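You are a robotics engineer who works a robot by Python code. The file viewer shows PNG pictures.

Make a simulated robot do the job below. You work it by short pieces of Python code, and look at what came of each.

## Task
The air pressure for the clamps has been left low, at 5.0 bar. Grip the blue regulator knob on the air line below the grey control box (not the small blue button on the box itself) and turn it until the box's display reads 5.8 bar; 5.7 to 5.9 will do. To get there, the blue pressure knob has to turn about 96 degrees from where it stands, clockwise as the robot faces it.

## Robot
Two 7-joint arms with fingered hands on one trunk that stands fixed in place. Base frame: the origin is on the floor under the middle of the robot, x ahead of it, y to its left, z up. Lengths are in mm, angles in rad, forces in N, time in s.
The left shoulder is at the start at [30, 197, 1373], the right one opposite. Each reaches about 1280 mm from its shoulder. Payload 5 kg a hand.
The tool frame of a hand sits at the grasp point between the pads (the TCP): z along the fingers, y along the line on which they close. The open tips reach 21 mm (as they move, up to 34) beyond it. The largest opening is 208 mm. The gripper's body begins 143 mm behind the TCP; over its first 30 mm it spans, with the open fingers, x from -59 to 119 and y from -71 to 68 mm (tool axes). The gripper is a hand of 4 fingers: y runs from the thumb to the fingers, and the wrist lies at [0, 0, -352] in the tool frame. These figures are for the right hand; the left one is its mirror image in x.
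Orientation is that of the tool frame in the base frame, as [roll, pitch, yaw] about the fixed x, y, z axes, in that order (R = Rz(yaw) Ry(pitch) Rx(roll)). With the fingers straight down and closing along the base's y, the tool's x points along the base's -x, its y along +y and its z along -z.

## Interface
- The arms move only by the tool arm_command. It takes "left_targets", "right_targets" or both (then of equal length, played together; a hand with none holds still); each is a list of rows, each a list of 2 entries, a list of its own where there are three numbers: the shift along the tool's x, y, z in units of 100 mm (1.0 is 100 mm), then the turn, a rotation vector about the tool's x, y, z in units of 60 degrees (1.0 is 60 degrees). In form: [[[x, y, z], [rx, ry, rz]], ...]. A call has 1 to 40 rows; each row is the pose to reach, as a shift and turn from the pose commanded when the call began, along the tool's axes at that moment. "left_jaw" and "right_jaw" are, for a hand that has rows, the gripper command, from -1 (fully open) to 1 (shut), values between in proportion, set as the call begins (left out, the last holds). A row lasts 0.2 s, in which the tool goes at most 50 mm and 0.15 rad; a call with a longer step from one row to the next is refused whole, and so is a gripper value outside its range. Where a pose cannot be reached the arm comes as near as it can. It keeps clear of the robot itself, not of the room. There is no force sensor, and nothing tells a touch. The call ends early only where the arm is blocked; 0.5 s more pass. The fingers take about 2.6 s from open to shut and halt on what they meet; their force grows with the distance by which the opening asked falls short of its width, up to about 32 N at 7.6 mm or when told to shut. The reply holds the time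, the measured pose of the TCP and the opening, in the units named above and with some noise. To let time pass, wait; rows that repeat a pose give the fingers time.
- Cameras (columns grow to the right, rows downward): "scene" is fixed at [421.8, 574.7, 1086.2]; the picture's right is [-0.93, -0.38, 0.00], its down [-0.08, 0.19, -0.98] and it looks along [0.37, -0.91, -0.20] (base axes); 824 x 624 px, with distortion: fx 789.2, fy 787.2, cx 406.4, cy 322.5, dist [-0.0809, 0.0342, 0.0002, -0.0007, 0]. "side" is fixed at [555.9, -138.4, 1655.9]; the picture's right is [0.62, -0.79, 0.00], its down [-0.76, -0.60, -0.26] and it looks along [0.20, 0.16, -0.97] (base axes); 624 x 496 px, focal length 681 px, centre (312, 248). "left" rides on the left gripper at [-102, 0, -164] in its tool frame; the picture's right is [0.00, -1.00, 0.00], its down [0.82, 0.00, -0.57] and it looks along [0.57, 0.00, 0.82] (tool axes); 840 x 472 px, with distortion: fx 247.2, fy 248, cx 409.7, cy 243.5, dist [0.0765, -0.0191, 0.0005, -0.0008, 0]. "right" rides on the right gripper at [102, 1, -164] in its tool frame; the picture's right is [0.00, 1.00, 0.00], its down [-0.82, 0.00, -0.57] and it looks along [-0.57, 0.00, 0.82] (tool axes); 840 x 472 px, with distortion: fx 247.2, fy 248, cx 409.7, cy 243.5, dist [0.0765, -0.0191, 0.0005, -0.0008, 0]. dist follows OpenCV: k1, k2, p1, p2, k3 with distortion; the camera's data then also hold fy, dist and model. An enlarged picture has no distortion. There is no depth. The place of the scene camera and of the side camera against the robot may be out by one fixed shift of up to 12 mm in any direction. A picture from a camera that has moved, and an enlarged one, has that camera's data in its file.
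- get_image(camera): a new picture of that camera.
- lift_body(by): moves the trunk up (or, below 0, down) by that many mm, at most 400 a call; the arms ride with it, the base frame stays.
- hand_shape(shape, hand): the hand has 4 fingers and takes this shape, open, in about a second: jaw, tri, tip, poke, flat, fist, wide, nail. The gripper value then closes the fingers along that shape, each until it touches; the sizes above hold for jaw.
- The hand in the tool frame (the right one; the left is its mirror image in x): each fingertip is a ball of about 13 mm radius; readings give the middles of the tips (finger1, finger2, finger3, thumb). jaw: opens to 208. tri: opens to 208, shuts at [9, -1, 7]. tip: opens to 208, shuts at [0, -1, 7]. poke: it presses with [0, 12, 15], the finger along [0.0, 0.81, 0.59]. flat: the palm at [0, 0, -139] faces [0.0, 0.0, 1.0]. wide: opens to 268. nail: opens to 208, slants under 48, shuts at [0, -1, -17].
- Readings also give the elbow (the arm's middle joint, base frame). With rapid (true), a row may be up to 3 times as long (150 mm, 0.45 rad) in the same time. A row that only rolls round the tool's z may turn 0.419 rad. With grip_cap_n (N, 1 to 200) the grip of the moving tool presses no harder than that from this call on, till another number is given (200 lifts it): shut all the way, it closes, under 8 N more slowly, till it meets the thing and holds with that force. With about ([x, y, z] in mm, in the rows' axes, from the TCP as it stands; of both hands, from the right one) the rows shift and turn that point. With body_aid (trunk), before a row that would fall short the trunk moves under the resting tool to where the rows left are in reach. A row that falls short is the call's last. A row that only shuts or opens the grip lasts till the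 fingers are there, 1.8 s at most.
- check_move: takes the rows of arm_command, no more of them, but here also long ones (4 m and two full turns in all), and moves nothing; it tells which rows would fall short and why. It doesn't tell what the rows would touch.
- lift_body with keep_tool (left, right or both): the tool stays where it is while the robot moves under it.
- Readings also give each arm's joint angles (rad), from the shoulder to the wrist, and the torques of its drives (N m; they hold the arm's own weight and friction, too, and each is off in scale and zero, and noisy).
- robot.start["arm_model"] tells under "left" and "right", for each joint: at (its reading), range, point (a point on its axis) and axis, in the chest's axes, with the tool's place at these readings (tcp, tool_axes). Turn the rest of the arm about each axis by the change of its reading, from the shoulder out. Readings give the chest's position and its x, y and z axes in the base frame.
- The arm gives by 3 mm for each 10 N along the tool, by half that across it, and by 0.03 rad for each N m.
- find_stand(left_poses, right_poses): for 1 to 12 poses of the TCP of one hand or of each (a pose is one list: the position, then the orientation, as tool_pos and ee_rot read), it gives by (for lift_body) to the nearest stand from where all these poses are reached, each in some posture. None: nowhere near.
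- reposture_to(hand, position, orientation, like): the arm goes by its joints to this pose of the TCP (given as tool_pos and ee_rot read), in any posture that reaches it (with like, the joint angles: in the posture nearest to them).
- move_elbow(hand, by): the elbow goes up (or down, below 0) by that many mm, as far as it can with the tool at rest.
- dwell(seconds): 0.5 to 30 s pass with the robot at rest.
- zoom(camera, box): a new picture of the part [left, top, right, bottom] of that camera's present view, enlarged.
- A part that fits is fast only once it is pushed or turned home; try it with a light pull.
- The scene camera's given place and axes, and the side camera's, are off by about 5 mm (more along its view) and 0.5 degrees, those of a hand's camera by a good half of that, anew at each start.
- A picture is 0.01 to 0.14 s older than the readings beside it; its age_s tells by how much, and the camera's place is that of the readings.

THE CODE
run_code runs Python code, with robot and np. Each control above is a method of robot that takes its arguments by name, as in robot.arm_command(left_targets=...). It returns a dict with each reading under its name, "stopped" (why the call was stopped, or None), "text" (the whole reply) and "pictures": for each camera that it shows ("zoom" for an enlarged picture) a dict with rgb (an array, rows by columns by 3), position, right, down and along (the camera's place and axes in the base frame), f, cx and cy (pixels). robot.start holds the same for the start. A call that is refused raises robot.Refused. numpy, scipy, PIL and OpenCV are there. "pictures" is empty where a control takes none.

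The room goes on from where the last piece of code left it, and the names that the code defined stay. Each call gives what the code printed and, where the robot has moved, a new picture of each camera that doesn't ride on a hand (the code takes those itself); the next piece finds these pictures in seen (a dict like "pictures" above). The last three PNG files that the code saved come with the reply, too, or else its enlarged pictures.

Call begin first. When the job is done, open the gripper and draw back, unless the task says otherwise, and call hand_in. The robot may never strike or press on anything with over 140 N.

Request:
begin()

```text
The code runs in /workdir/runs/start0.
t: 0.0
left_tool_pos: [724.2, 184.0, 1018.1]
left_ee_rot: [3.141, -0.001, -3.14]
left_opening: 207.9
left_shape: jaw
left_fingertips: [[-36.5, 117.2, 7.7], [-0.2, 117.7, 8.2], [37.0, 117.0, 8.2], [-0.3, -120.8, 6.0]]
left_joint angles: [-0.19, 0.803, -0.244, 1.649, -0.265, 0.724, 1.789]
left_joint torques: [-16.99, -47.37, 3.96, -17.46, -0.15, -0.27, -0.7]
left_elbow: [400.0, 243.3, 1674.9]
right_tool_pos: [705.9, -385.1, 1018.0]
right_ee_rot: [-3.141, -0.002, 3.141]
right_opening: 207.7
right_shape: jaw
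right_fingertips: [[36.9, 116.6, 9.3], [0.3, 116.1, 9.4], [-37.1, 116.3, 9.0], [0.3, -118.8, 5.7]]
right_joint angles: [0.368, 0.707, 0.159, 1.625, -0.621, 0.824, -1.391]
right_joint torques: [-14.38, -34.58, 15.32, -14.31, -0.1, -0.22, -0.14]
right_elbow: [355.4, -421.2, 1648.8]
trunk travel left (down, up): [-225.0, 265.0]
chest position: [7.8, -0.8, 1371.5]
chest axes: [[1.0, 0.0, -0.0045], [0.0, 1.0, 0.0008], [0.0045, -0.0008, 1.0]]
at 0 s; pictures: scene, side
```

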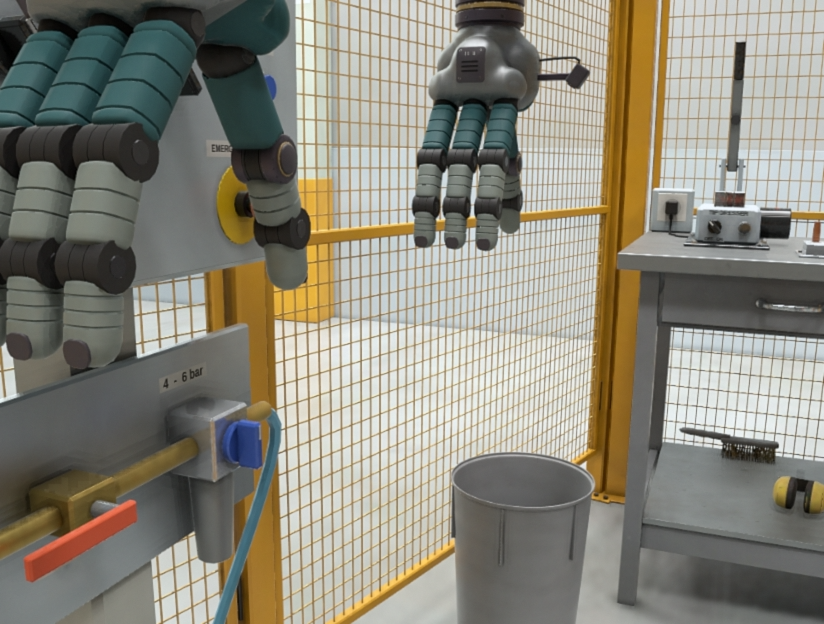

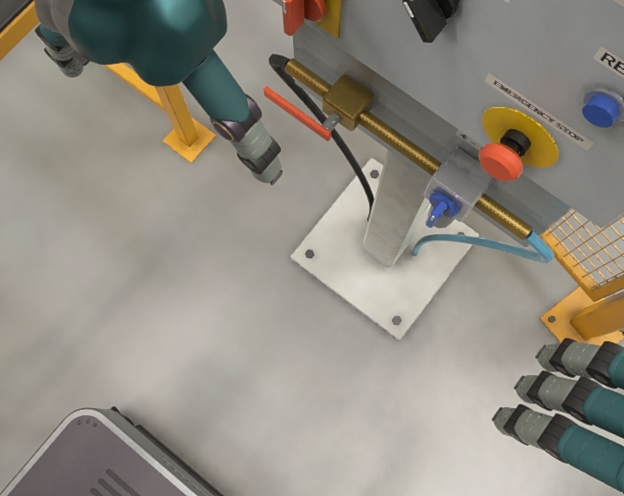

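```python
from PIL import Image
print(robot.start.keys())
print(robot.start['arm_model'])
for c,p in robot.start['pictures'].items():
    print(c,{k:v for k,v in p.items() if k!='rgb'})
L=robot.get_image(camera='left'); R=robot.get_image(camera='right')
print(L['text'])
Image.fromarray(L['pictures']['left']['rgb']).save('l.png')
Image.fromarray(R['pictures']['right']['rgb']).save('r.png')
z=robot.zoom(camera='side',box=[390,140,510,260])
Image.fromarray(z['pictures']['zoom']['rgb']).save('z.png')
print({k:v for k,v in z['pictures']['zoom'].items() if k!='rgb'})
```

```text
dict_keys(['stopped', 'text', 't', 'left_tool_pos', 'left_ee_rot', 'left_opening', 'left_shape', 'left_fingertips', 'left_joint angles', 'left_joint torques', 'left_elbow', 'right_tool_pos', 'right_ee_rot', 'right_opening', 'right_shape', 'right_fingertips', 'right_joint angles', 'right_joint torques', 'right_elbow', 'trunk travel left (down, up)', 'chest position', 'chest axes', 'pictures', 'arm_model'])
{'left': {'at': [-0.18972, 0.80303, -0.24504, 1.65003, -0.26512, 0.72379, 1.78861], 'range': [[-2.25147, 2.25147], [-1.46608, 2.05949], [-2.56563, 2.56563], [0.03491, 2.56563], [-2.86234, 2.86234], [-2.00713, 2.00713], [-3.00197, 3.00197]], 'point': [[24.6, 136.8, -165.5], [23.8, 198.0, 1.7], [124.8, 214.0, 102.4], [390.9, 245.4, 307.8], [515.8, 229.4, 230.5], [711.8, 186.2, 7.1], [712.4, 186.1, -62.9]], 'axis': [[-0.0042, 0.3437, 0.9391], [0.1901, 0.9222, -0.3366], [-0.7034, -0.1113, -0.7021], [0.0183, 0.9845, -0.1743], [-0.6528, 0.1438, 0.7438], [0.216, 0.9764, 0.0008], [-0.0082, 0.001, 1.0]], 'slides': [False, False, False, False, False, False, False], 'tcp': [714.7, 185.8, -345.0], 'tool_axes': [[-1.0, -0.0001, -0.0082], [-0.0001, 1.0, -0.001], [0.0082, -0.001, -1.0]]}, 'right': {'at': [0.36844,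 0.70668, 0.15952, 1.62473, -0.62099, 0.8231, -1.39173], 'range': [[-2.25147, 2.25147], [-1.46608, 2.05949], [-2.56563, 2.56563], [0.03491, 2.56563], [-2.86234, 2.86234], [-2.00713, 2.00713], [-3.00197, 3.00197]], 'point': [[24.6, -134.9, -165.3], [23.8, -195.8, 2.0], [110.3, -264.7, 93.5], [345.0, -420.9, 279.3], [475.5, -422.9, 209.9], [693.7, -383.8, 7.4], [694.3, -383.9, -62.6]], 'axis': [[0.0042, 0.3421, -0.9397], [0.3588, 0.8766, 0.3208], [0.6029, -0.48, 0.6373], [0.241, 0.871, 0.428], [0.7269, 0.1302, -0.6743], [-0.1782, 0.984, -0.0021], [0.008, -0.0007, -1.0]], 'slides': [False, False, False, False, False, False, False], 'tcp': [696.6, -384.0, -344.7], 'tool_axes': [[-1.0, -0.0001, -0.008], [-0.0001, 1.0, -0.0007], [0.008, -0.0007, -1.0]]}}
scene {'position': array([ 421.8,  574.7, 1086.2]), 'right': array([-0.9254, -0.3791,  0.    ]), 'down': array([-0.0767,  0.1872, -0.9793]), 'along': array([ 0.3712, -0.9062, -0.2023]), 'f': 789.2, 'cx': 406.4, 'cy': 322.5, 'fy': 787.2, 'dist': array([-0.0809,  0.0342,  0.0002, -0.0007,  0.    ]), 'model': 'radial', 'age_s': 0.059}
right {'position': array([ 605.4, -386.2, 1182.6]), 'right': array([0.0048, 1.    , 0.0013]), 'down': array([ 0.8209, -0.0047,  0.5711]), 'along': array([ 0.5711, -0.0016, -0.8209]), 'f': 247.2, 'cx': 409.7, 'cy': 243.5, 'fy': 248.0, 'dist': array([ 0.0765, -0.0191,  0.0005, -0.0008,  0.    ]), 'model': 'radial', 'age_s': 0.027}
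left {'position': array([ 827. ,  185.6, 1182.5]), 'right': array([ 5.2e-03, -1.0e+00, -7.0e-04]), 'down': array([-0.82  , -0.0047,  0.5723]), 'along': array([-0.5723, -0.0024, -0.82  ]), 'f': 247.2, 'cx': 409.7, 'cy': 243.5, 'fy': 248.0, 'dist': array([ 0.0765, -0.0191,  0.0005, -0.0008,  0.    ]), 'model': 'radial', 'age_s': 0.04}
side {'position': array([ 555.9, -138.4, 1655.9]), 'right': array([ 0.6163, -0.7875,  0.    ]), 'down': array([-0.7614, -0.5959, -0.2553]), 'along': array([ 0.201 ,  0.1573, -0.9669]), 'f': 681.4, 'cx': 312.0, 'cy': 248.0, 'age_s': 0.1}
taken
{'position': array([ 555.9, -138.4, 1655.9]), 'right': array([ 0.6163, -0.7875,  0.    ]), 'down': array([-0.7614, -0.5959, -0.2553]), 'along': array([ 0.201 ,  0.1573, -0.9669]), 'f': 2816.3, 'cx': -258.4, 'cy': 446.4, 'age_s': 0.1}
at 0 s; pictures: l.png, r.png, z.png
```

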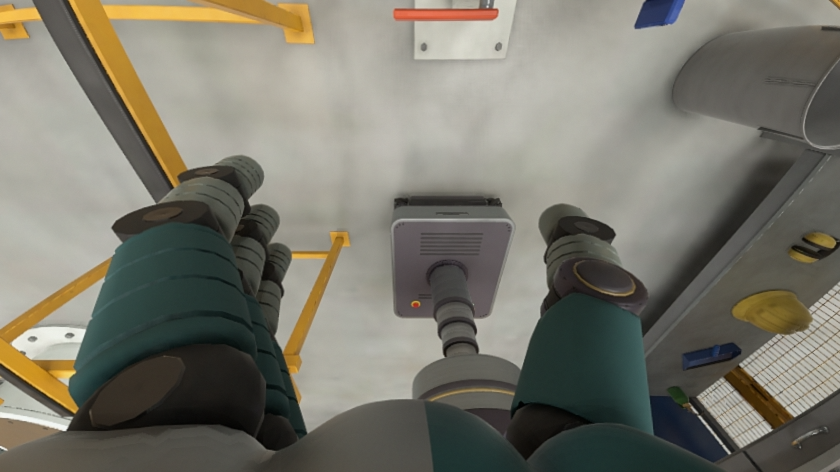

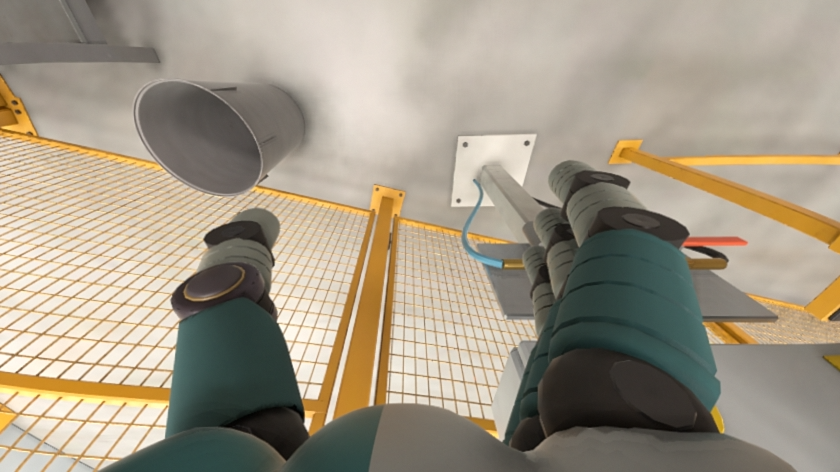

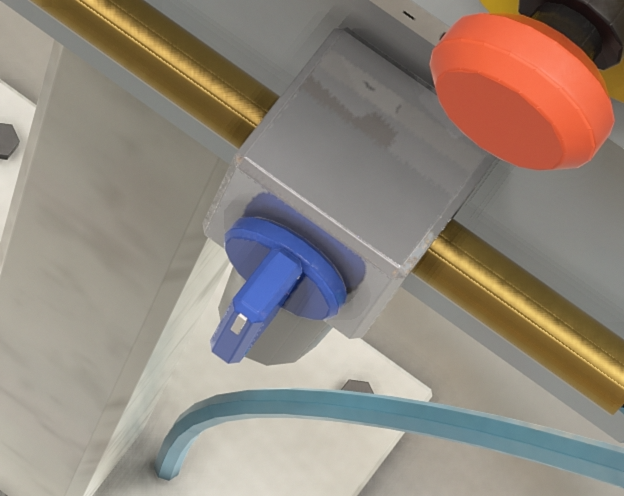

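```python
import cv2
from scipy.spatial.transform import Rotation as Rot
zs=z['pictures']['zoom']
z2=robot.zoom(camera='scene',box=[180,385,300,485])
zc=z2['pictures']['zoom']
Image.fromarray(zc['rgb']).save('z2.png')
print({k:v for k,v in zc.items() if k!='rgb'}, zc['rgb'].shape)
z3=robot.zoom(camera='side',box=[410,180,480,240])
zs2=z3['pictures']['zoom']
Image.fromarray(zs2['rgb']).save('z3.png')
print({k:v for k,v in zs2.items() if k!='rgb'}, zs2['rgb'].shape)
```

```text
{'position': array([ 421.8,  574.7, 1086.2]), 'right': array([-0.9254, -0.3791,  0.    ]), 'down': array([-0.0767,  0.1872, -0.9793]), 'along': array([ 0.3712, -0.9062, -0.2023]), 'f': 4858.6, 'cx': 1443.0, 'cy': -386.5, 'age_s': 0.059} (626, 824, 3)
{'position': array([ 555.9, -138.4, 1655.9]), 'right': array([ 0.6163, -0.7875,  0.    ]), 'down': array([-0.7614, -0.5959, -0.2553]), 'along': array([ 0.201 ,  0.1573, -0.9669]), 'f': 5632.7, 'cx': -787.5, 'cy': 562.1, 'age_s': 0.1} (496, 624, 3)
at 0 s; pictures: z2.png, z3.png
```

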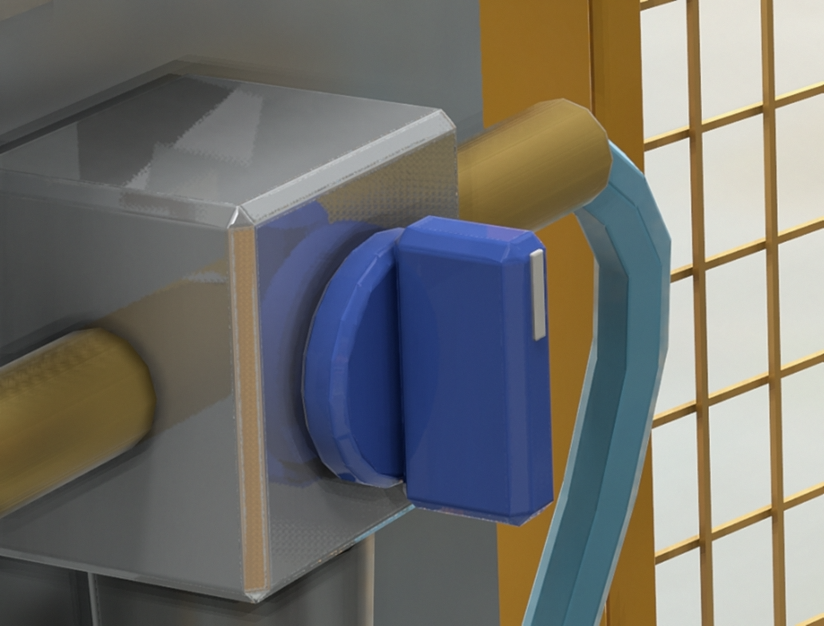

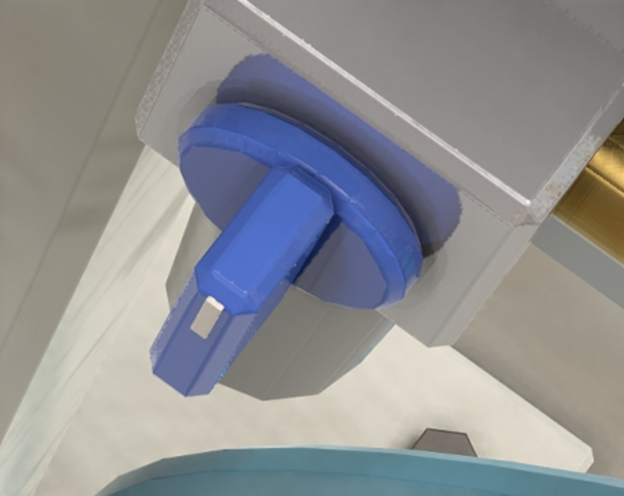

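```python
def ray(p,u,v):
    if 'dist' in p and p['dist'] is not None:
        K=np.array([[p['f'],0,p['cx']],[0,p.get('fy',p['f']),p['cy']],[0,0,1.]])
        x,y=cv2.undistortPoints(np.array([[[u,v]]],float),K,np.array(p['dist'],float))[0,0]
    else:
        x,y=(u-p['cx'])/p['f'],(v-p['cy'])/p.get('fy',p['f'])
    d=np.array(p['along'])+x*np.array(p['right'])+y*np.array(p['down'])
    return np.array(p['position'],float),d/np.linalg.norm(d)
def tri(*rs):
    A=np.zeros((3,3));b=np.zeros(3)
    for o,d in rs:
        M=np.eye(3)-np.outer(d,d);A+=M;b+=M@o
    X=np.linalg.solve(A,b)
    return X,[round(float(np.linalg.norm(np.cross(X-o,d))),1) for o,d in rs]
def proj(p,X):
    d=np.array(X,float)-p['position']
    c=np.array([d@p['right'],d@p['down'],d@p['along']])
    if 'dist' in p and p['dist'] is not None:
        K=np.array([[p['f'],0,p['cx']],[0,p.get('fy',p['f']),p['cy']],[0,0,1.]])
        return cv2.projectPoints(c[None],np.zeros(3),np.zeros(3),K,np.array(p['dist'],float))[0][0,0]
    return np.array([p['cx']+p['f']*c[0]/c[2],p['cy']+p.get('fy',p['f'])*c[1]/c[2]])
np.set_printoptions(precision=3,suppress=True)
for n,a,b in [('mark top',(537,250),(214,301)),('mark bot',(541,339),(200,336)),('fin bottom front',(535,516),(172,384)),('fin top back',(417,225),(303,182)),('hous TL',(238,208),(208,2)),('hous TR',(447,115),(532,212)),('hous BL',(255,598),(140,135))]:
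    print(n,tri(ray(zc,*a),ray(zs2,*b)))
```

```text
mark top (array([862.977, -98.089, 811.724]), [1.4, 1.4])
mark bot (array([863.032, -98.833, 795.384]), [1.7, 1.7])
fin bottom front (array([865.159, -98.454, 762.925]), [1.9, 1.9])
fin top back (array([887.012, -97.825, 813.179]), [1.3, 1.3])
hous TL (array([900.014, -68.432, 823.141]), [3.1, 3.1])
hous TR (array([ 901.433, -129.201,  822.054]), [1.3, 1.3])
hous BL (array([901.164, -67.943, 753.854]), [2.4, 2.4])
at 0 s; pictures: none, as the robot has not moved
```

```python
S=robot.start['pictures']['scene'];D=robot.start['pictures']['side']
for n,a,b in [('lever pivot end',(135,510),(330,135)),('lever free end',(27,570),(266,92)),('pipe right end',(266,409),(531,234)),('estop collar',(243,205),(515,141)),('blue button',(268,88),(601,110)),('valve top',(72,480),(349,96))]:
    print(n,tri(ray(S,*a),ray(D,*b)))
state={'last':robot.start}
def pose(h,r=None):
    r=r or state['last']
    return np.array(r[h+'_tool_pos'],float),Rot.from_euler('xyz',r[h+'_ee_rot'])
cmd={h:pose(h) for h in('left','right')}
def axes(x=None,y=None,z=None):
    z=np.array(z,float);z/=np.linalg.norm(z)
    if y is not None:
        y=np.array(y,float);y-=z*(y@z);y/=np.linalg.norm(y);x=np.cross(y,z)
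    else:
        x=np.array(x,float);x-=z*(x@z);x/=np.linalg.norm(x);y=np.cross(z,x)
    return Rot.from_matrix(np.c_[x,y,z])
def rows_to(h,P,Rr,step=35,astep=0.12,nmin=1):
    p0,R0=cmd[h]
    dp=R0.inv().apply(np.array(P,float)-p0); rv=(R0.inv()*Rr).as_rotvec()
    n=int(max(nmin,np.ceil(np.linalg.norm(dp)/step),np.ceil(np.linalg.norm(rv)/astep)))
    return [[(dp*(i/n)/100).tolist(),(rv*(i/n)/(np.pi/3)).tolist()] for i in range(1,n+1)]
def show(r,h):
    p,Rr=pose(h,r)
    print(h,'t',r['t'],'stopped',r['stopped'],'pos',p,'open',r[h+'_opening'],'\n  err',p-cmd[h][0],'roterr deg',np.degrees((Rr*cmd[h][1].inv()).as_rotvec()),'\n  q',r[h+'_joint angles'],'elbow',r[h+'_elbow'],'\n  tq',r[h+'_joint torques'],'\n  tips',r[h+'_fingertips'])
def go(h,P,Rr=None,jaw=None,step=35,astep=0.12,nmin=1,hold=0,**kw):
    Rr=Rr if Rr is not None else cmd[h][1]
    rows=rows_to(h,P,Rr,step,astep,nmin); rows+= [rows[-1]]*hold
    a={h+'_targets':rows}
    if jaw is not None:a[h+'_jaw']=jaw
    r=robot.arm_command(**a,**kw)
    state['last']=r; cmd[h]=(np.array(P,float),Rr)
    show(r,h)
    if r['stopped']: print(r['text']); cmd[h]=pose(h,r)
    return r
RL=axes(x=[0,-1,0],z=[1,0,0])
print(robot.check_move(left_targets=rows_to('left',[680,380,1220],RL))['text'])
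RA=axes(y=[0,1,0],z=[1,0,0]);RB=axes(y=[0,-1,0],z=[1,0,0])
print(robot.check_move(right_targets=rows_to('right',[720,-200,800],RA))['text'])
for R0 in (RA,RB):
    ps=[[868,-98,788]+list((Rot.from_rotvec([np.radians(a),0,0])*R0).as_euler('xyz')) for a in (0,50,100)]
    print(robot.find_stand(right_poses=ps)['text'])
```

```text
lever pivot end (array([877.785,  82.076, 789.845]), [0.1, 0.1])
lever free end (array([877.859, 195.402, 788.425]), [3.7, 3.7])
pipe right end (array([ 930.654, -213.864,  787.078]), [0.1, 0.1])
estop collar (array([ 892.14 , -126.933, 1040.243]), [1.3, 1.3])
blue button (array([ 886.519, -169.102, 1163.357]), [1.2, 1.2])
valve top (array([933.578,  92.949, 811.482]), [2.7, 2.7])
every row is in reach
left fingertips at the last pose, as now bent (base frame): [[687.0, 418.0, 1104.0], [687.0, 381.0, 1104.0], [687.0, 344.0, 1104.0], [684.0, 381.0, 1341.0]]
every row is in reach
right fingertips at the last pose, as now bent (base frame): [[728.0, -84.0, 765.0], [728.0, -84.0, 802.0], [728.0, -84.0, 839.0], [725.0, -319.0, 802.0]]
by: -100.0
by: -100.0
at 0 s; pictures: scene, side
```

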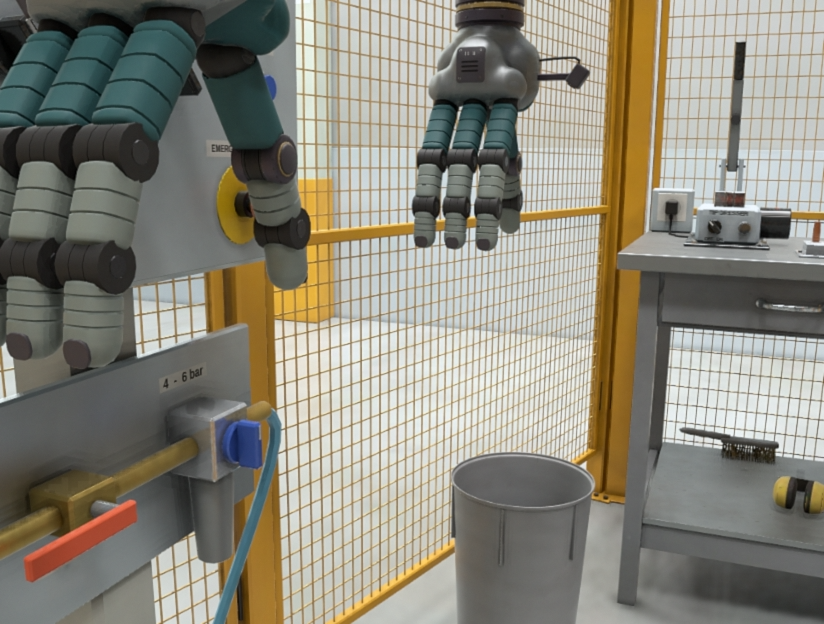

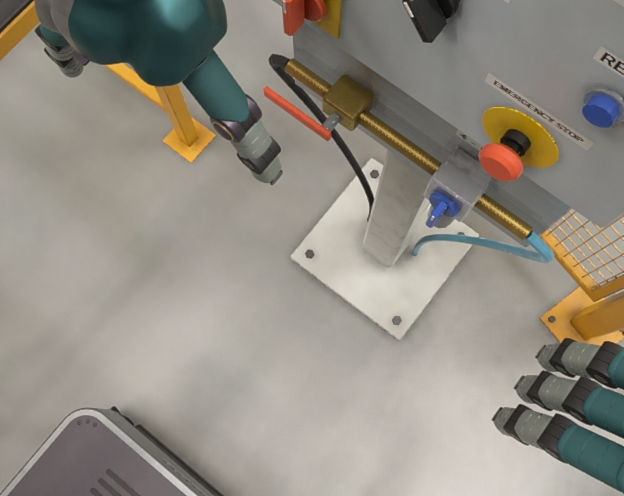

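```python
def hit(p,u,v,ax,val):
    o,d=ray(p,u,v);return o+d*(val-o[ax])/d[ax]
Lp=L['pictures']['left'];Rp=R['pictures']['right']
print(hit(Lp,298,25,2,0),hit(Lp,340,240,2,0),hit(D,188,143,2,0),hit(Rp,625,152,2,0),hit(Rp,388,198,2,0),hit(Lp,12,25,2,0))
for zz in (600,800,900,1000):
    print(zz,hit(Lp,70,0,2,zz),hit(Lp,180,185,2,zz),hit(D,0,45,2,zz))
print(tri(ray(Lp,80,0),ray(D,0,45)))
```

```text
[929.12  577.178   0.   ] [ 23.921 582.389   0.   ] [923.967 562.18    0.   ] [936.378 577.082   0.   ] [1142.743 -498.932    0.   ] [ 920.92  1570.838    0.   ]
600 [901.584 740.757 600.   ] [585.751 727.362 600.   ] [728.526 685.857 600.   ]
800 [875.976 550.145 800.   ] [668.583 541.349 800.   ] [695.829 529.733 800.   ]
900 [863.172 454.839 900.   ] [709.999 448.343 900.   ] [679.48  451.671 900.   ]
1000 [ 850.368  359.533 1000.   ] [ 751.416  355.337 1000.   ] [ 663.131  373.609 1000.   ]
(array([863.1  , 982.655, 271.86 ]), [83.5, 83.5])
at 0 s; pictures: none, as the robot has not moved
```

```python
r=go('left',[660,220,1100])
r=go('left',[690,320,1330],RL)
L=robot.get_image(camera='left');Lp=L['pictures']['left']
Image.fromarray(Lp['rgb']).save('l.png')
```

```text
left t 2.0 stopped None pos [ 657.1  220.3 1100. ] open 207.9 
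  err [-2.9  0.3  0. ] roterr deg [ 0.115  0.057 -0.   ] 
  q [-0.229, 0.578, -0.284, 1.836, -0.288, 0.761, 1.768] elbow [321.6, 274.1, 1748.4] 
  tq [-15.07, -39.09, 3.82, -18.94, -0.25, -0.41, -0.41] 
  tips [[-36.5, 117.2, 7.7], [-0.2, 117.7, 8.2], [37.0, 117.0, 8.2], [-0.3, -120.8, 6.0]]
left t 6.7 stopped None pos [ 687.1  309.  1302.9] open 207.9 
  err [ -2.9 -11.  -27.1] roterr deg [ 7.457  7.61  -8.035] 
  q [0.895, 0.304, 0.464, 2.566, 2.58, 1.07, -0.431] elbow [157.3, 470.9, 1744.1] 
  tq [-8.79, -32.68, 11.99, -10.91, -1.48, 4.44, -0.33] 
  tips [[-36.5, 117.2, 7.7], [-0.2, 117.7, 8.2], [37.0, 117.0, 8.2], [-0.1, -119.2, 6.3]]
at 7 s; pictures: scene, side, l.png
```

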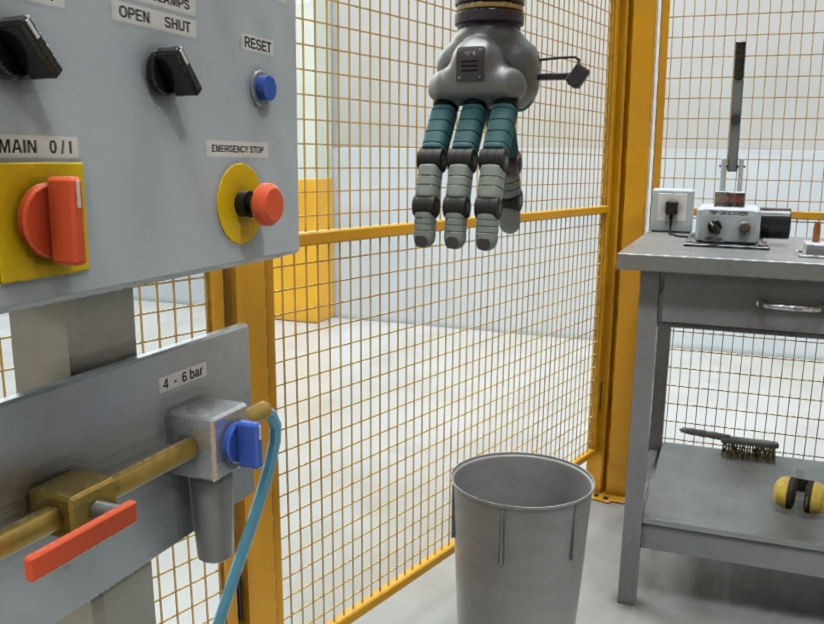

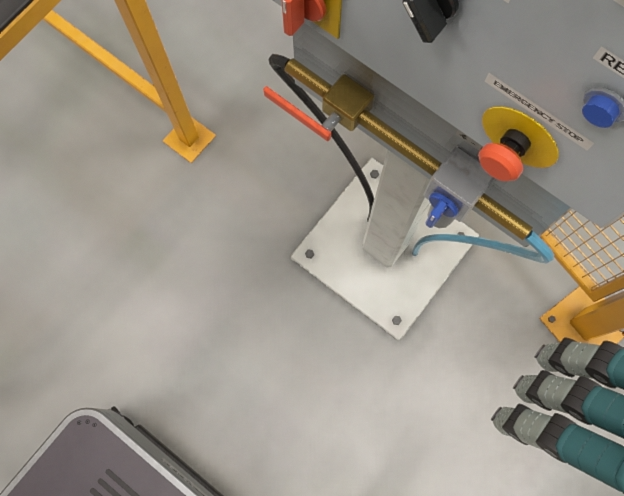

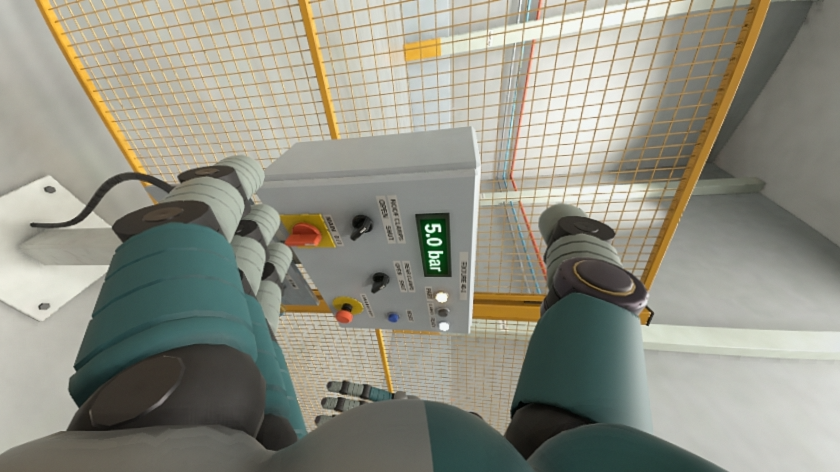

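```python
r=robot.lift_body(by=-130);state['last']=r;print(r['text'])
cmd={h:pose(h) for h in('left','right')}
r=robot.hand_shape(shape='tri',hand='right');state['last']=r;show(r,'right')
for R0 in (RA,RB):
    print(robot.check_move(right_targets=rows_to('right',[700,-200,800],R0))['text'])
```

```text
t: 8.9
left_tool_pos: [686.3, 310.3, 1174.8]
left_ee_rot: [-1.713, 0.121, -1.72]
left_opening: 207.9
left_shape: jaw
left_fingertips: [[-36.5, 117.2, 7.7], [-0.2, 117.7, 8.2], [37.0, 117.0, 8.2], [-0.1, -119.2, 6.3]]
left_joint angles: [0.871, 0.305, 0.436, 2.566, 2.578, 1.077, -0.428]
left_joint torques: [-8.52, -35.03, 10.88, -12.06, -1.83, 4.29, -0.67]
left_elbow: [162.4, 466.1, 1618.8]
right_tool_pos: [704.8, -385.2, 889.4]
right_ee_rot: [-3.141, -0.002, 3.141]
right_opening: 207.7
right_shape: jaw
right_fingertips: [[36.9, 116.6, 9.3], [0.3, 116.1, 9.4], [-37.1, 116.3, 9.0], [0.3, -118.8, 5.7]]
right_joint angles: [0.367, 0.71, 0.157, 1.618, -0.616, 0.826, -1.396]
right_joint torques: [-14.82, -35.43, 14.78, -16.06, -0.13, -0.26, -0.16]
right_elbow: [356.5, -420.5, 1518.7]
trunk travel left (down, up): [-95.0, 395.0]
chest position: [4.3, -0.5, 1243.7]
chest axes: [[1.0, 0.0, -0.0034], [0.0, 1.0, 0.0], [0.0034, 0.0, 1.0]]
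right t 9.8 stopped None pos [ 705.4 -385.3  888.3] open 207.7 
  err [ 0.6 -0.1 -1.1] roterr deg [0. 0. 0.] 
  q [0.368, 0.71, 0.157, 1.62, -0.618, 0.826, -1.396] elbow [356.5, -420.5, 1518.7] 
  tq [-15.53, -36.34, 15.48, -15.77, -0.19, -0.31, -0.11] 
  tips [[36.9, 116.6, 9.3], [0.3, 116.1, 9.4], [-36.8, 161.8, -17.8], [-0.5, -120.1, 5.9]]
every row is in reach
right fingertips at the last pose, as now bent (base frame): [[709.0, -83.0, 763.0], [709.0, -84.0, 800.0], [682.0, -38.0, 837.0], [706.0, -319.0, 800.0]]
every row is in reach
right fingertips at the last pose, as now bent (base frame): [[709.0, -316.0, 837.0], [709.0, -316.0, 800.0], [682.0, -361.0, 763.0], [706.0, -81.0, 800.0]]
at 10 s; pictures: scene, side
```

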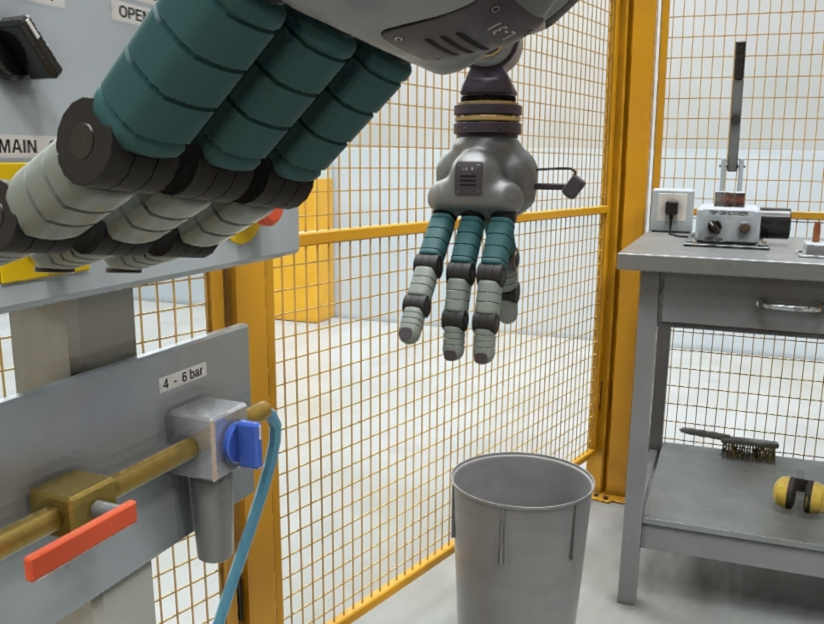

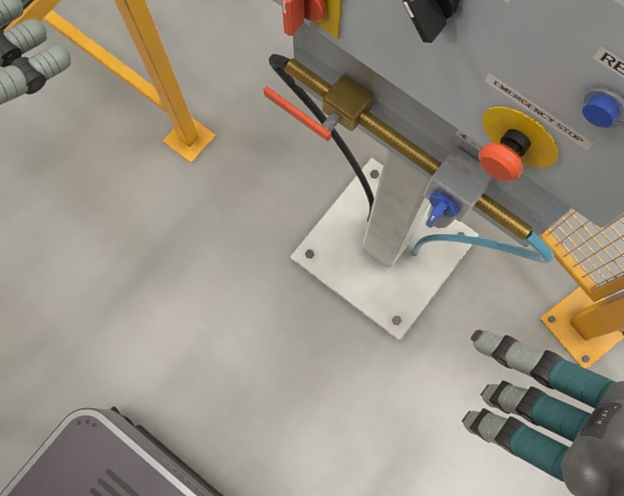

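```python
for j in (0.4,0.7,0.88,1.0):
    r=go('right',cmd['right'][0],jaw=j,hold=5)
R=robot.get_image(camera='right');Image.fromarray(R['pictures']['right']['rgb']).save('r.png')
zz=robot.zoom(camera='scene',box=[370,180,570,400]);Image.fromarray(zz['pictures']['zoom']['rgb']).save('z.png')
```

```text
right t 14.8 stopped None pos [ 705.2 -384.8  889.2] open 60.4 
  err [ 0.4  0.4 -0.2] roterr deg [0. 0. 0.] 
  q [0.367, 0.709, 0.157, 1.621, -0.618, 0.826, -1.395] elbow [355.8, -422.7, 1517.1] 
  tq [-15.7, -34.87, 15.77, -14.56, -0.18, -0.11, 0.13] 
  tips [[36.9, 43.1, 9.5], [0.2, 43.1, 8.8], [-36.8, 163.7, -20.7], [0.0, -45.7, 6.3]]
right t 16.5 stopped None pos [ 705.2 -384.8  888.9] open 30.9 
  err [ 0.4  0.4 -0.5] roterr deg [0. 0. 0.] 
  q [0.367, 0.709, 0.157, 1.62, -0.618, 0.826, -1.395] elbow [355.8, -422.7, 1517.1] 
  tq [-15.55, -36.48, 15.51, -15.32, -0.26, -0.29, -0.11] 
  tips [[37.4, 27.9, 7.9], [-0.2, 28.6, 7.1], [-36.8, 163.7, -20.7], [0.6, -31.0, 6.4]]
right t 18.7 stopped None pos [ 705.2 -384.8  888.9] open 13.3 
  err [ 0.4  0.4 -0.5] roterr deg [0. 0. 0.] 
  q [0.367, 0.709, 0.157, 1.62, -0.618, 0.826, -1.395] elbow [355.8, -422.7, 1517.1] 
  tq [-14.41, -37.7, 14.0, -14.66, -0.03, -0.11, -0.07] 
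  tips [[37.0, 19.2, 7.4], [-0.8, 19.0, 8.3], [-36.8, 163.7, -20.7], [-0.4, -21.6, 4.9]]
right t 20.8 stopped None pos [ 705.2 -384.8  888.9] open 0.0 
  err [ 0.4  0.4 -0.5] roterr deg [-0.057  0.     0.   ] 
  q [0.367, 0.709, 0.157, 1.62, -0.618, 0.826, -1.395] elbow [355.8, -422.7, 1517.1] 
  tq [-15.14, -35.61, 16.24, -14.07, -0.18, -0.06, -0.39] 
  tips [[37.0, -9.1, 0.7], [-0.2, 12.2, 9.2], [-37.0, 130.2, 4.4], [-0.3, -9.5, 3.2]]
at 21 s; pictures: scene, side, r.png, z.png
```

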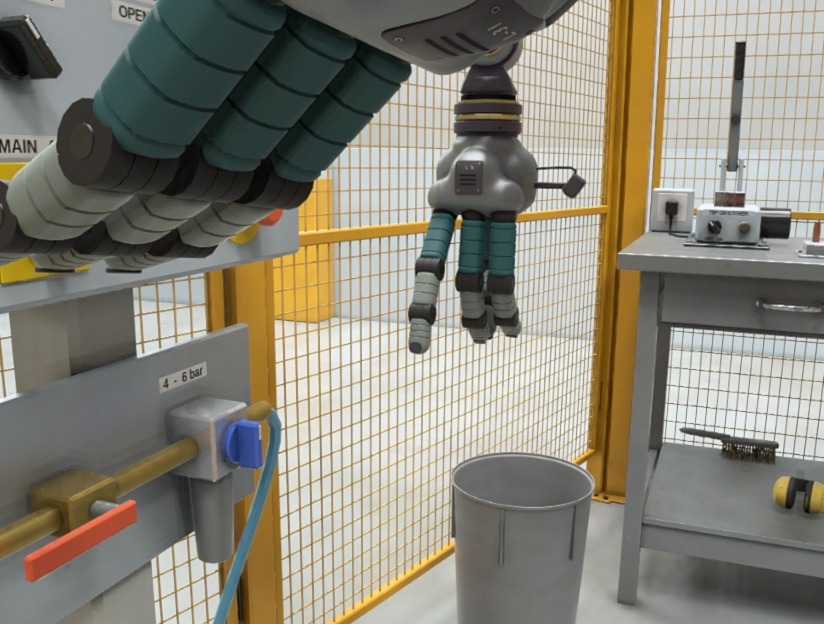

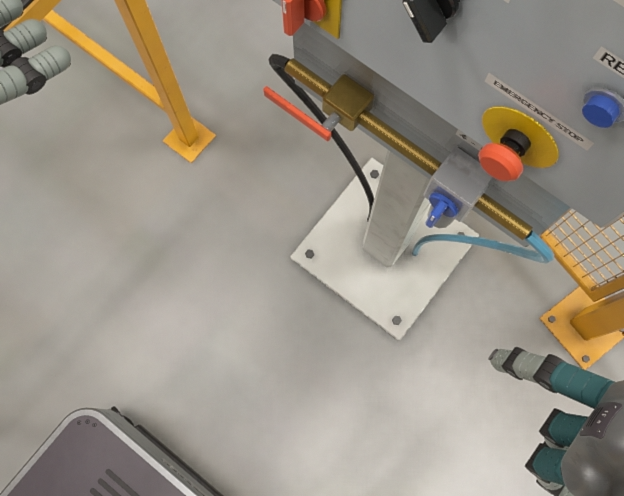

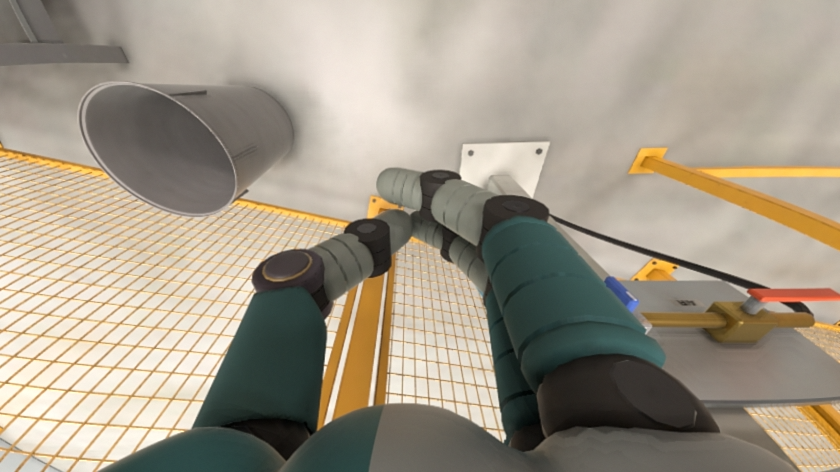

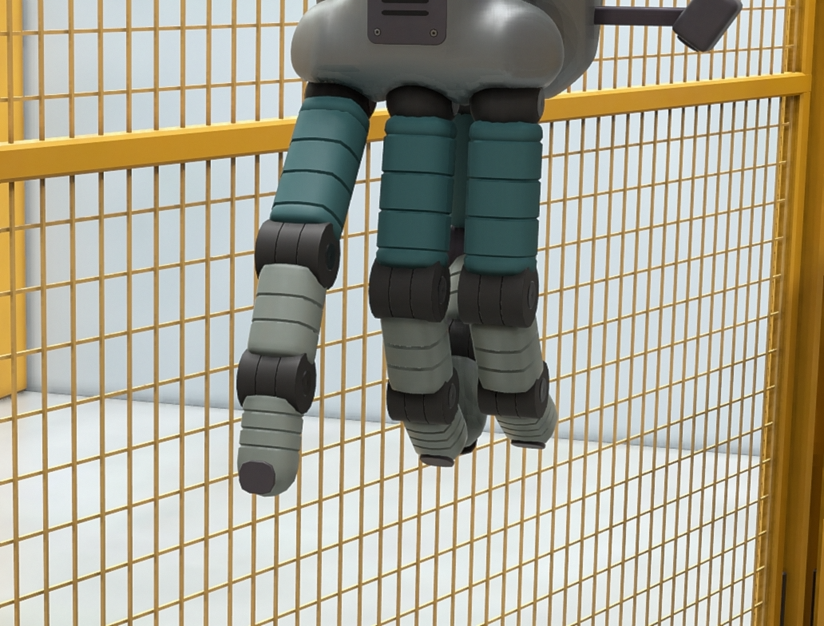

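```python
r=robot.hand_shape(shape='jaw',hand='right');state['last']=r
r=go('right',[690,-300,830],RA,jaw=0.4)
r=go('right',[720,-98,788],RA)
R=robot.get_image(camera='right');R1=R['pictures']['right'];Image.fromarray(R1['rgb']).save('r.png')
print(proj(R1,[863,-98,788]))
```

```text
right t 29.0 stopped None pos [ 689.9 -301.5  829.2] open 62.7 
  err [-0.1 -1.5 -0.8] roterr deg [-0.004  0.045 -0.573] 
  q [0.442, 1.319, -0.188, 2.138, -0.506, -1.936, -1.909] elbow [452.9, -422.6, 1242.3] 
  tq [-14.04, -32.45, 9.43, 5.25, -1.45, -6.46, 0.02] 
  tips [[37.3, 44.1, 8.3], [0.0, 44.2, 7.6], [-37.0, 44.6, 8.4], [0.7, -47.0, 6.4]]
right t 31.5 stopped None pos [721.8 -98.6 788.5] open 62.7 
  err [ 1.8 -0.6  0.5] roterr deg [ 0.001  0.046 -0.286] 
  q [0.468, 1.583, 0.211, 2.0, -0.482, -1.874, -2.309] elbow [462.3, -378.4, 1125.5] 
  tq [-13.55, -26.83, 19.79, 8.39, -3.1, -5.33, 0.1] 
  tips [[37.3, 44.1, 8.3], [0.0, 44.2, 7.6], [-37.0, 44.6, 8.4], [0.7, -47.0, 6.4]]
[410.463 168.828]
at 31 s; pictures: scene, side, r.png
```

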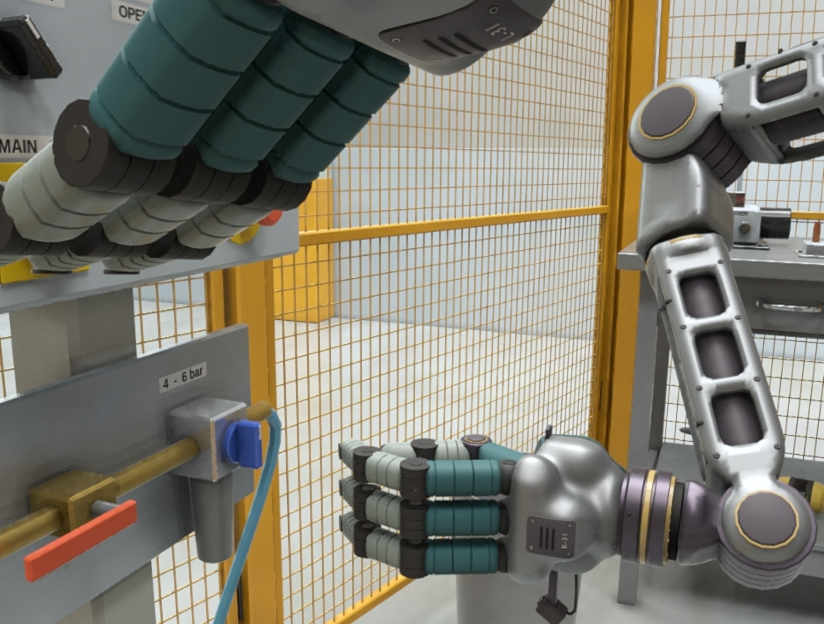

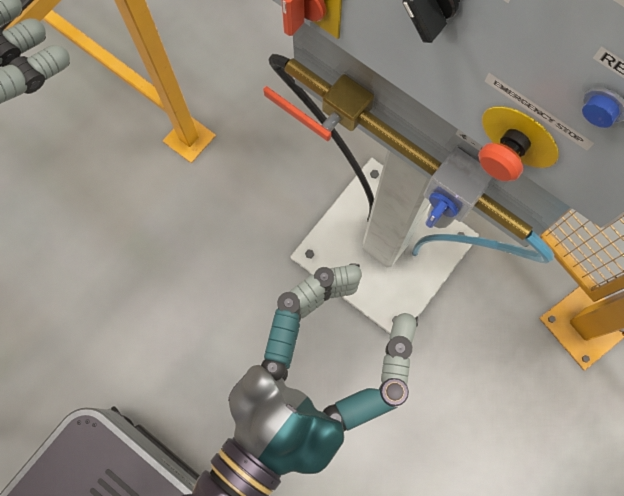

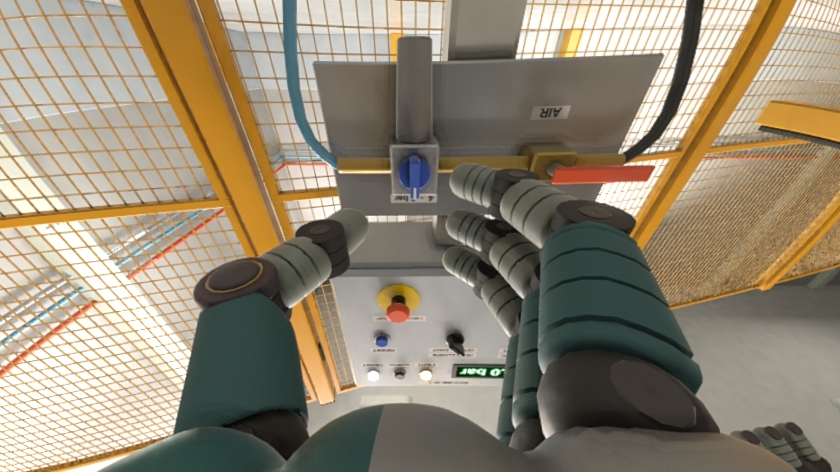

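```python
def zoomat(cam,p,X,w,name):
    u,v=proj(p,X); H,W=p['rgb'].shape[:2]; h=w*H/W
    q=robot.zoom(camera=cam,box=[int(u-w/2),int(v-h/2),int(u+w/2),int(v+h/2)])['pictures']['zoom']
    if name: Image.fromarray(q['rgb']).save(name)
    return q
Z1=zoomat('right',R1,[868,-92,798],140,'z1.png')
r=go('right',[800,-92,797],RA,jaw=0.3)
R2=robot.get_image(camera='right')['pictures']['right']
Z2=zoomat('right',R2,[868,-92,798],140,'z2.png')
Z2s=zoomat('side',D,[835,-98,790],170,'z3.png')
```

```text
right t 32.5 stopped None pos [798.1 -91.1 797.1] open 72.0 
  err [-1.9  0.9  0.1] roterr deg [-0.031 -0.215 -0.344] 
  q [0.429, 1.546, 0.265, 1.874, -0.415, -1.726, -2.276] elbow [470.2, -362.1, 1148.3] 
  tq [-14.29, -29.59, 21.44, 4.84, -2.95, -5.5, 0.16] 
  tips [[37.1, 48.1, 8.3], [0.0, 49.2, 7.5], [-37.0, 48.9, 8.3], [-0.3, -51.3, 6.8]]
at 33 s; pictures: scene, side, z1.png, z2.png, z3.png
```

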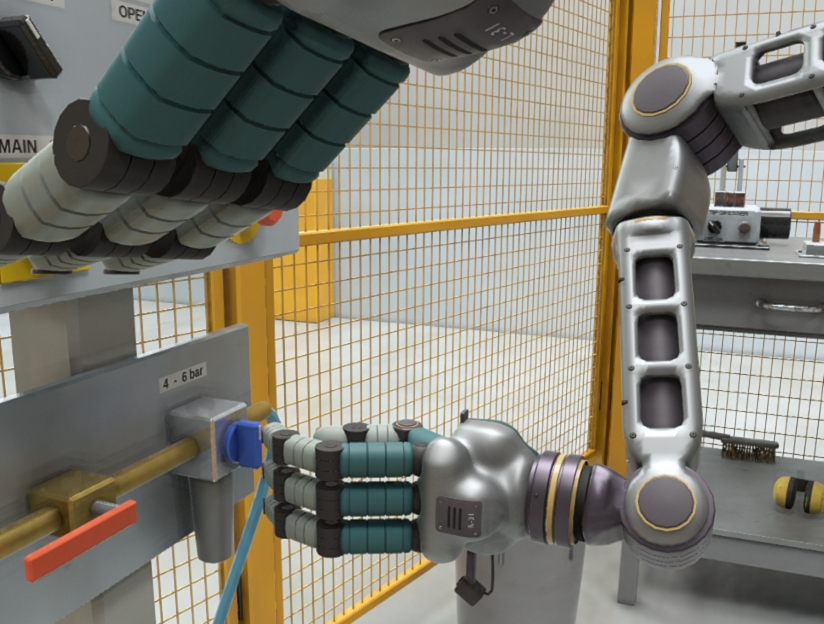

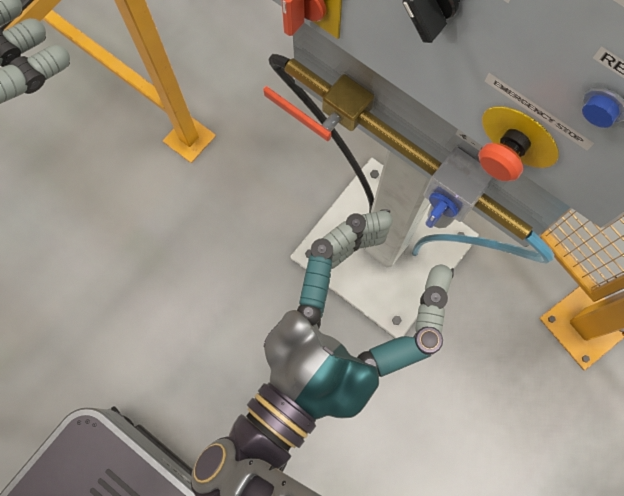

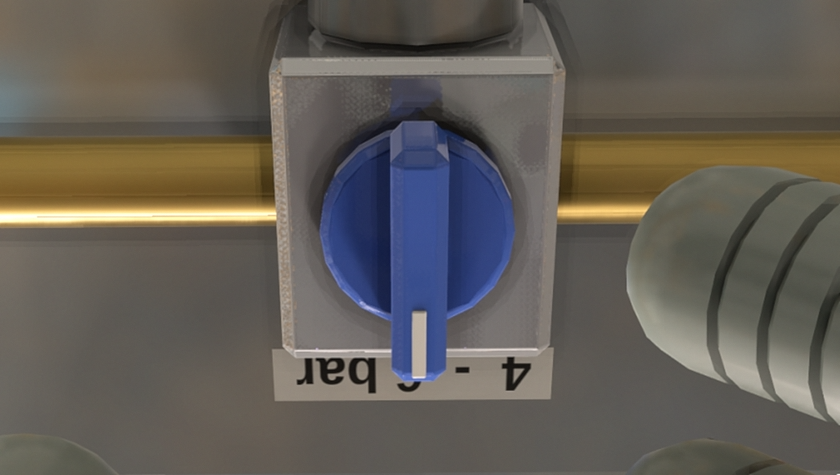

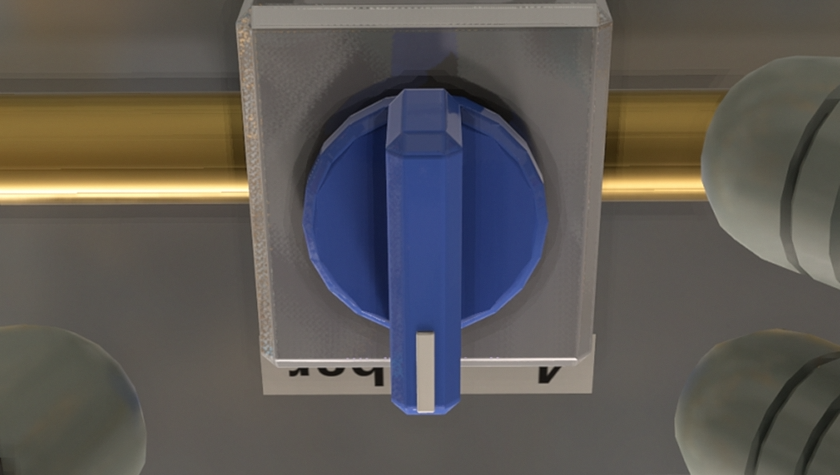

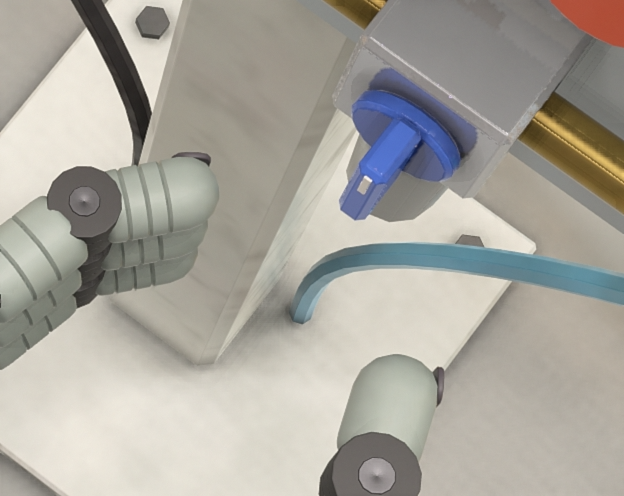

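```python
for n,a,b in [('mark top',(419.5,377),(426,412)),('mark bot',(419.5,311),(425,333)),('fin bottom front',(419,167),(423,157)),('disc left',(321,228),(304,215)),('disc right',(515,228),(548,215)),('hous BL',(281,75),(251,28)),('hous BR',(553,74),(598,27)),('hous TL',(295,349),(275,360)),('hous TR',(538,348),(578,358))]:
    print(n,tri(ray(Z1,*a),ray(Z2,*b)))
def tips(h='right',r=None):
    r=r or state['last'];p,Rr=pose(h,r);return p+Rr.apply(np.array(r[h+'_fingertips']))
T=tips();print(T)
for t in T: print('side',proj(Z2s,t),'hand',proj(Z2,t), 13*Z2s['f']/((t-Z2s['position'])@Z2s['along']),13*Z2['f']/((t-Z2['position'])@Z2['along']))
for x in (858,863,868):
    print(x,hit(Z2,426,412,0,x),hit(Z2,423,157,0,x),hit(Z1,419.5,377,0,x),hit(Z1,419,167,0,x))
Z2c=zoomat('scene',S,[835,-70,790],170,'z3.png')
for t in T: print('scene',proj(Z2c,t), 13*Z2c['f']/((t-Z2c['position'])@Z2c['along']))
from PIL import ImageDraw
def overlay(p,T,name):
    im=Image.fromarray(p['rgb']);d=ImageDraw.Draw(im)
    for t in T:
        u,v=proj(p,t);rr=13*p['f']/((t-p['position'])@p['along']);d.ellipse([u-rr,v-rr,u+rr,v+rr],outline='red')
    im.save(name)
overlay(Z2c,T,'z3.png');overlay(Z2s,T,'z1.png');overlay(Z2,T,'z2.png')
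```

```text
mark top (array([860.948, -91.657, 827.104]), [0.5, 0.5])
mark bot (array([861.728, -91.781, 812.126]), [0.5, 0.5])
fin bottom front (array([863.953, -92.062, 782.063]), [0.6, 0.6])
disc left (array([ 902.307, -114.638,  808.081]), [0.4, 0.4])
disc right (array([898.215, -68.994, 806.598]), [0.6, 0.6])
hous BL (array([ 911.963, -123.308,  775.823]), [0.3, 0.3])
hous BR (array([895.606, -62.316, 771.365]), [0.8, 0.8])
hous TL (array([ 897.237, -121.515,  836.378]), [0.4, 0.4])
hous TR (array([894.886, -62.229, 834.986]), [0.8, 0.8])
[[ 806.828  -43.071  760.006]
 [ 805.895  -41.946  797.102]
 [ 806.554  -42.23   834.105]
 [ 804.591 -142.44   797.453]]
side [136.514 242.518] hand [828.904 152.649] 34.897482677395445 109.63439307683609
side [140.991 214.128] hand [796.108 425.8  ] 36.29521218674261 98.21127899450508
side [151.872 182.382] hand [757.969 640.018] 37.80129645036118 88.43483519512047
side [367.848 385.522] hand [ 36.111 434.043] 36.9724761055616 98.40694291486271
858 [858.    -91.128 825.492] [858.    -91.475 779.976] [858.   -92.23 825.64] [858.    -92.717 780.057]
863 [863.    -91.146 828.425] [863.    -91.502 781.884] [863.    -92.139 827.933] [863.    -92.635 781.591]
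868 [868.    -91.165 831.359] [868.    -91.528 783.793] [868.    -92.048 830.225] [868.    -92.552 783.124]
scene [470.047 515.444] 63.60690363370461
scene [465.233 346.971] 64.34944629256843
scene [457.137 171.763] 64.94632522519449
scene [703.183 189.862] 57.500228556595545
at 33 s; pictures: z3.png, z1.png, z2.png
```

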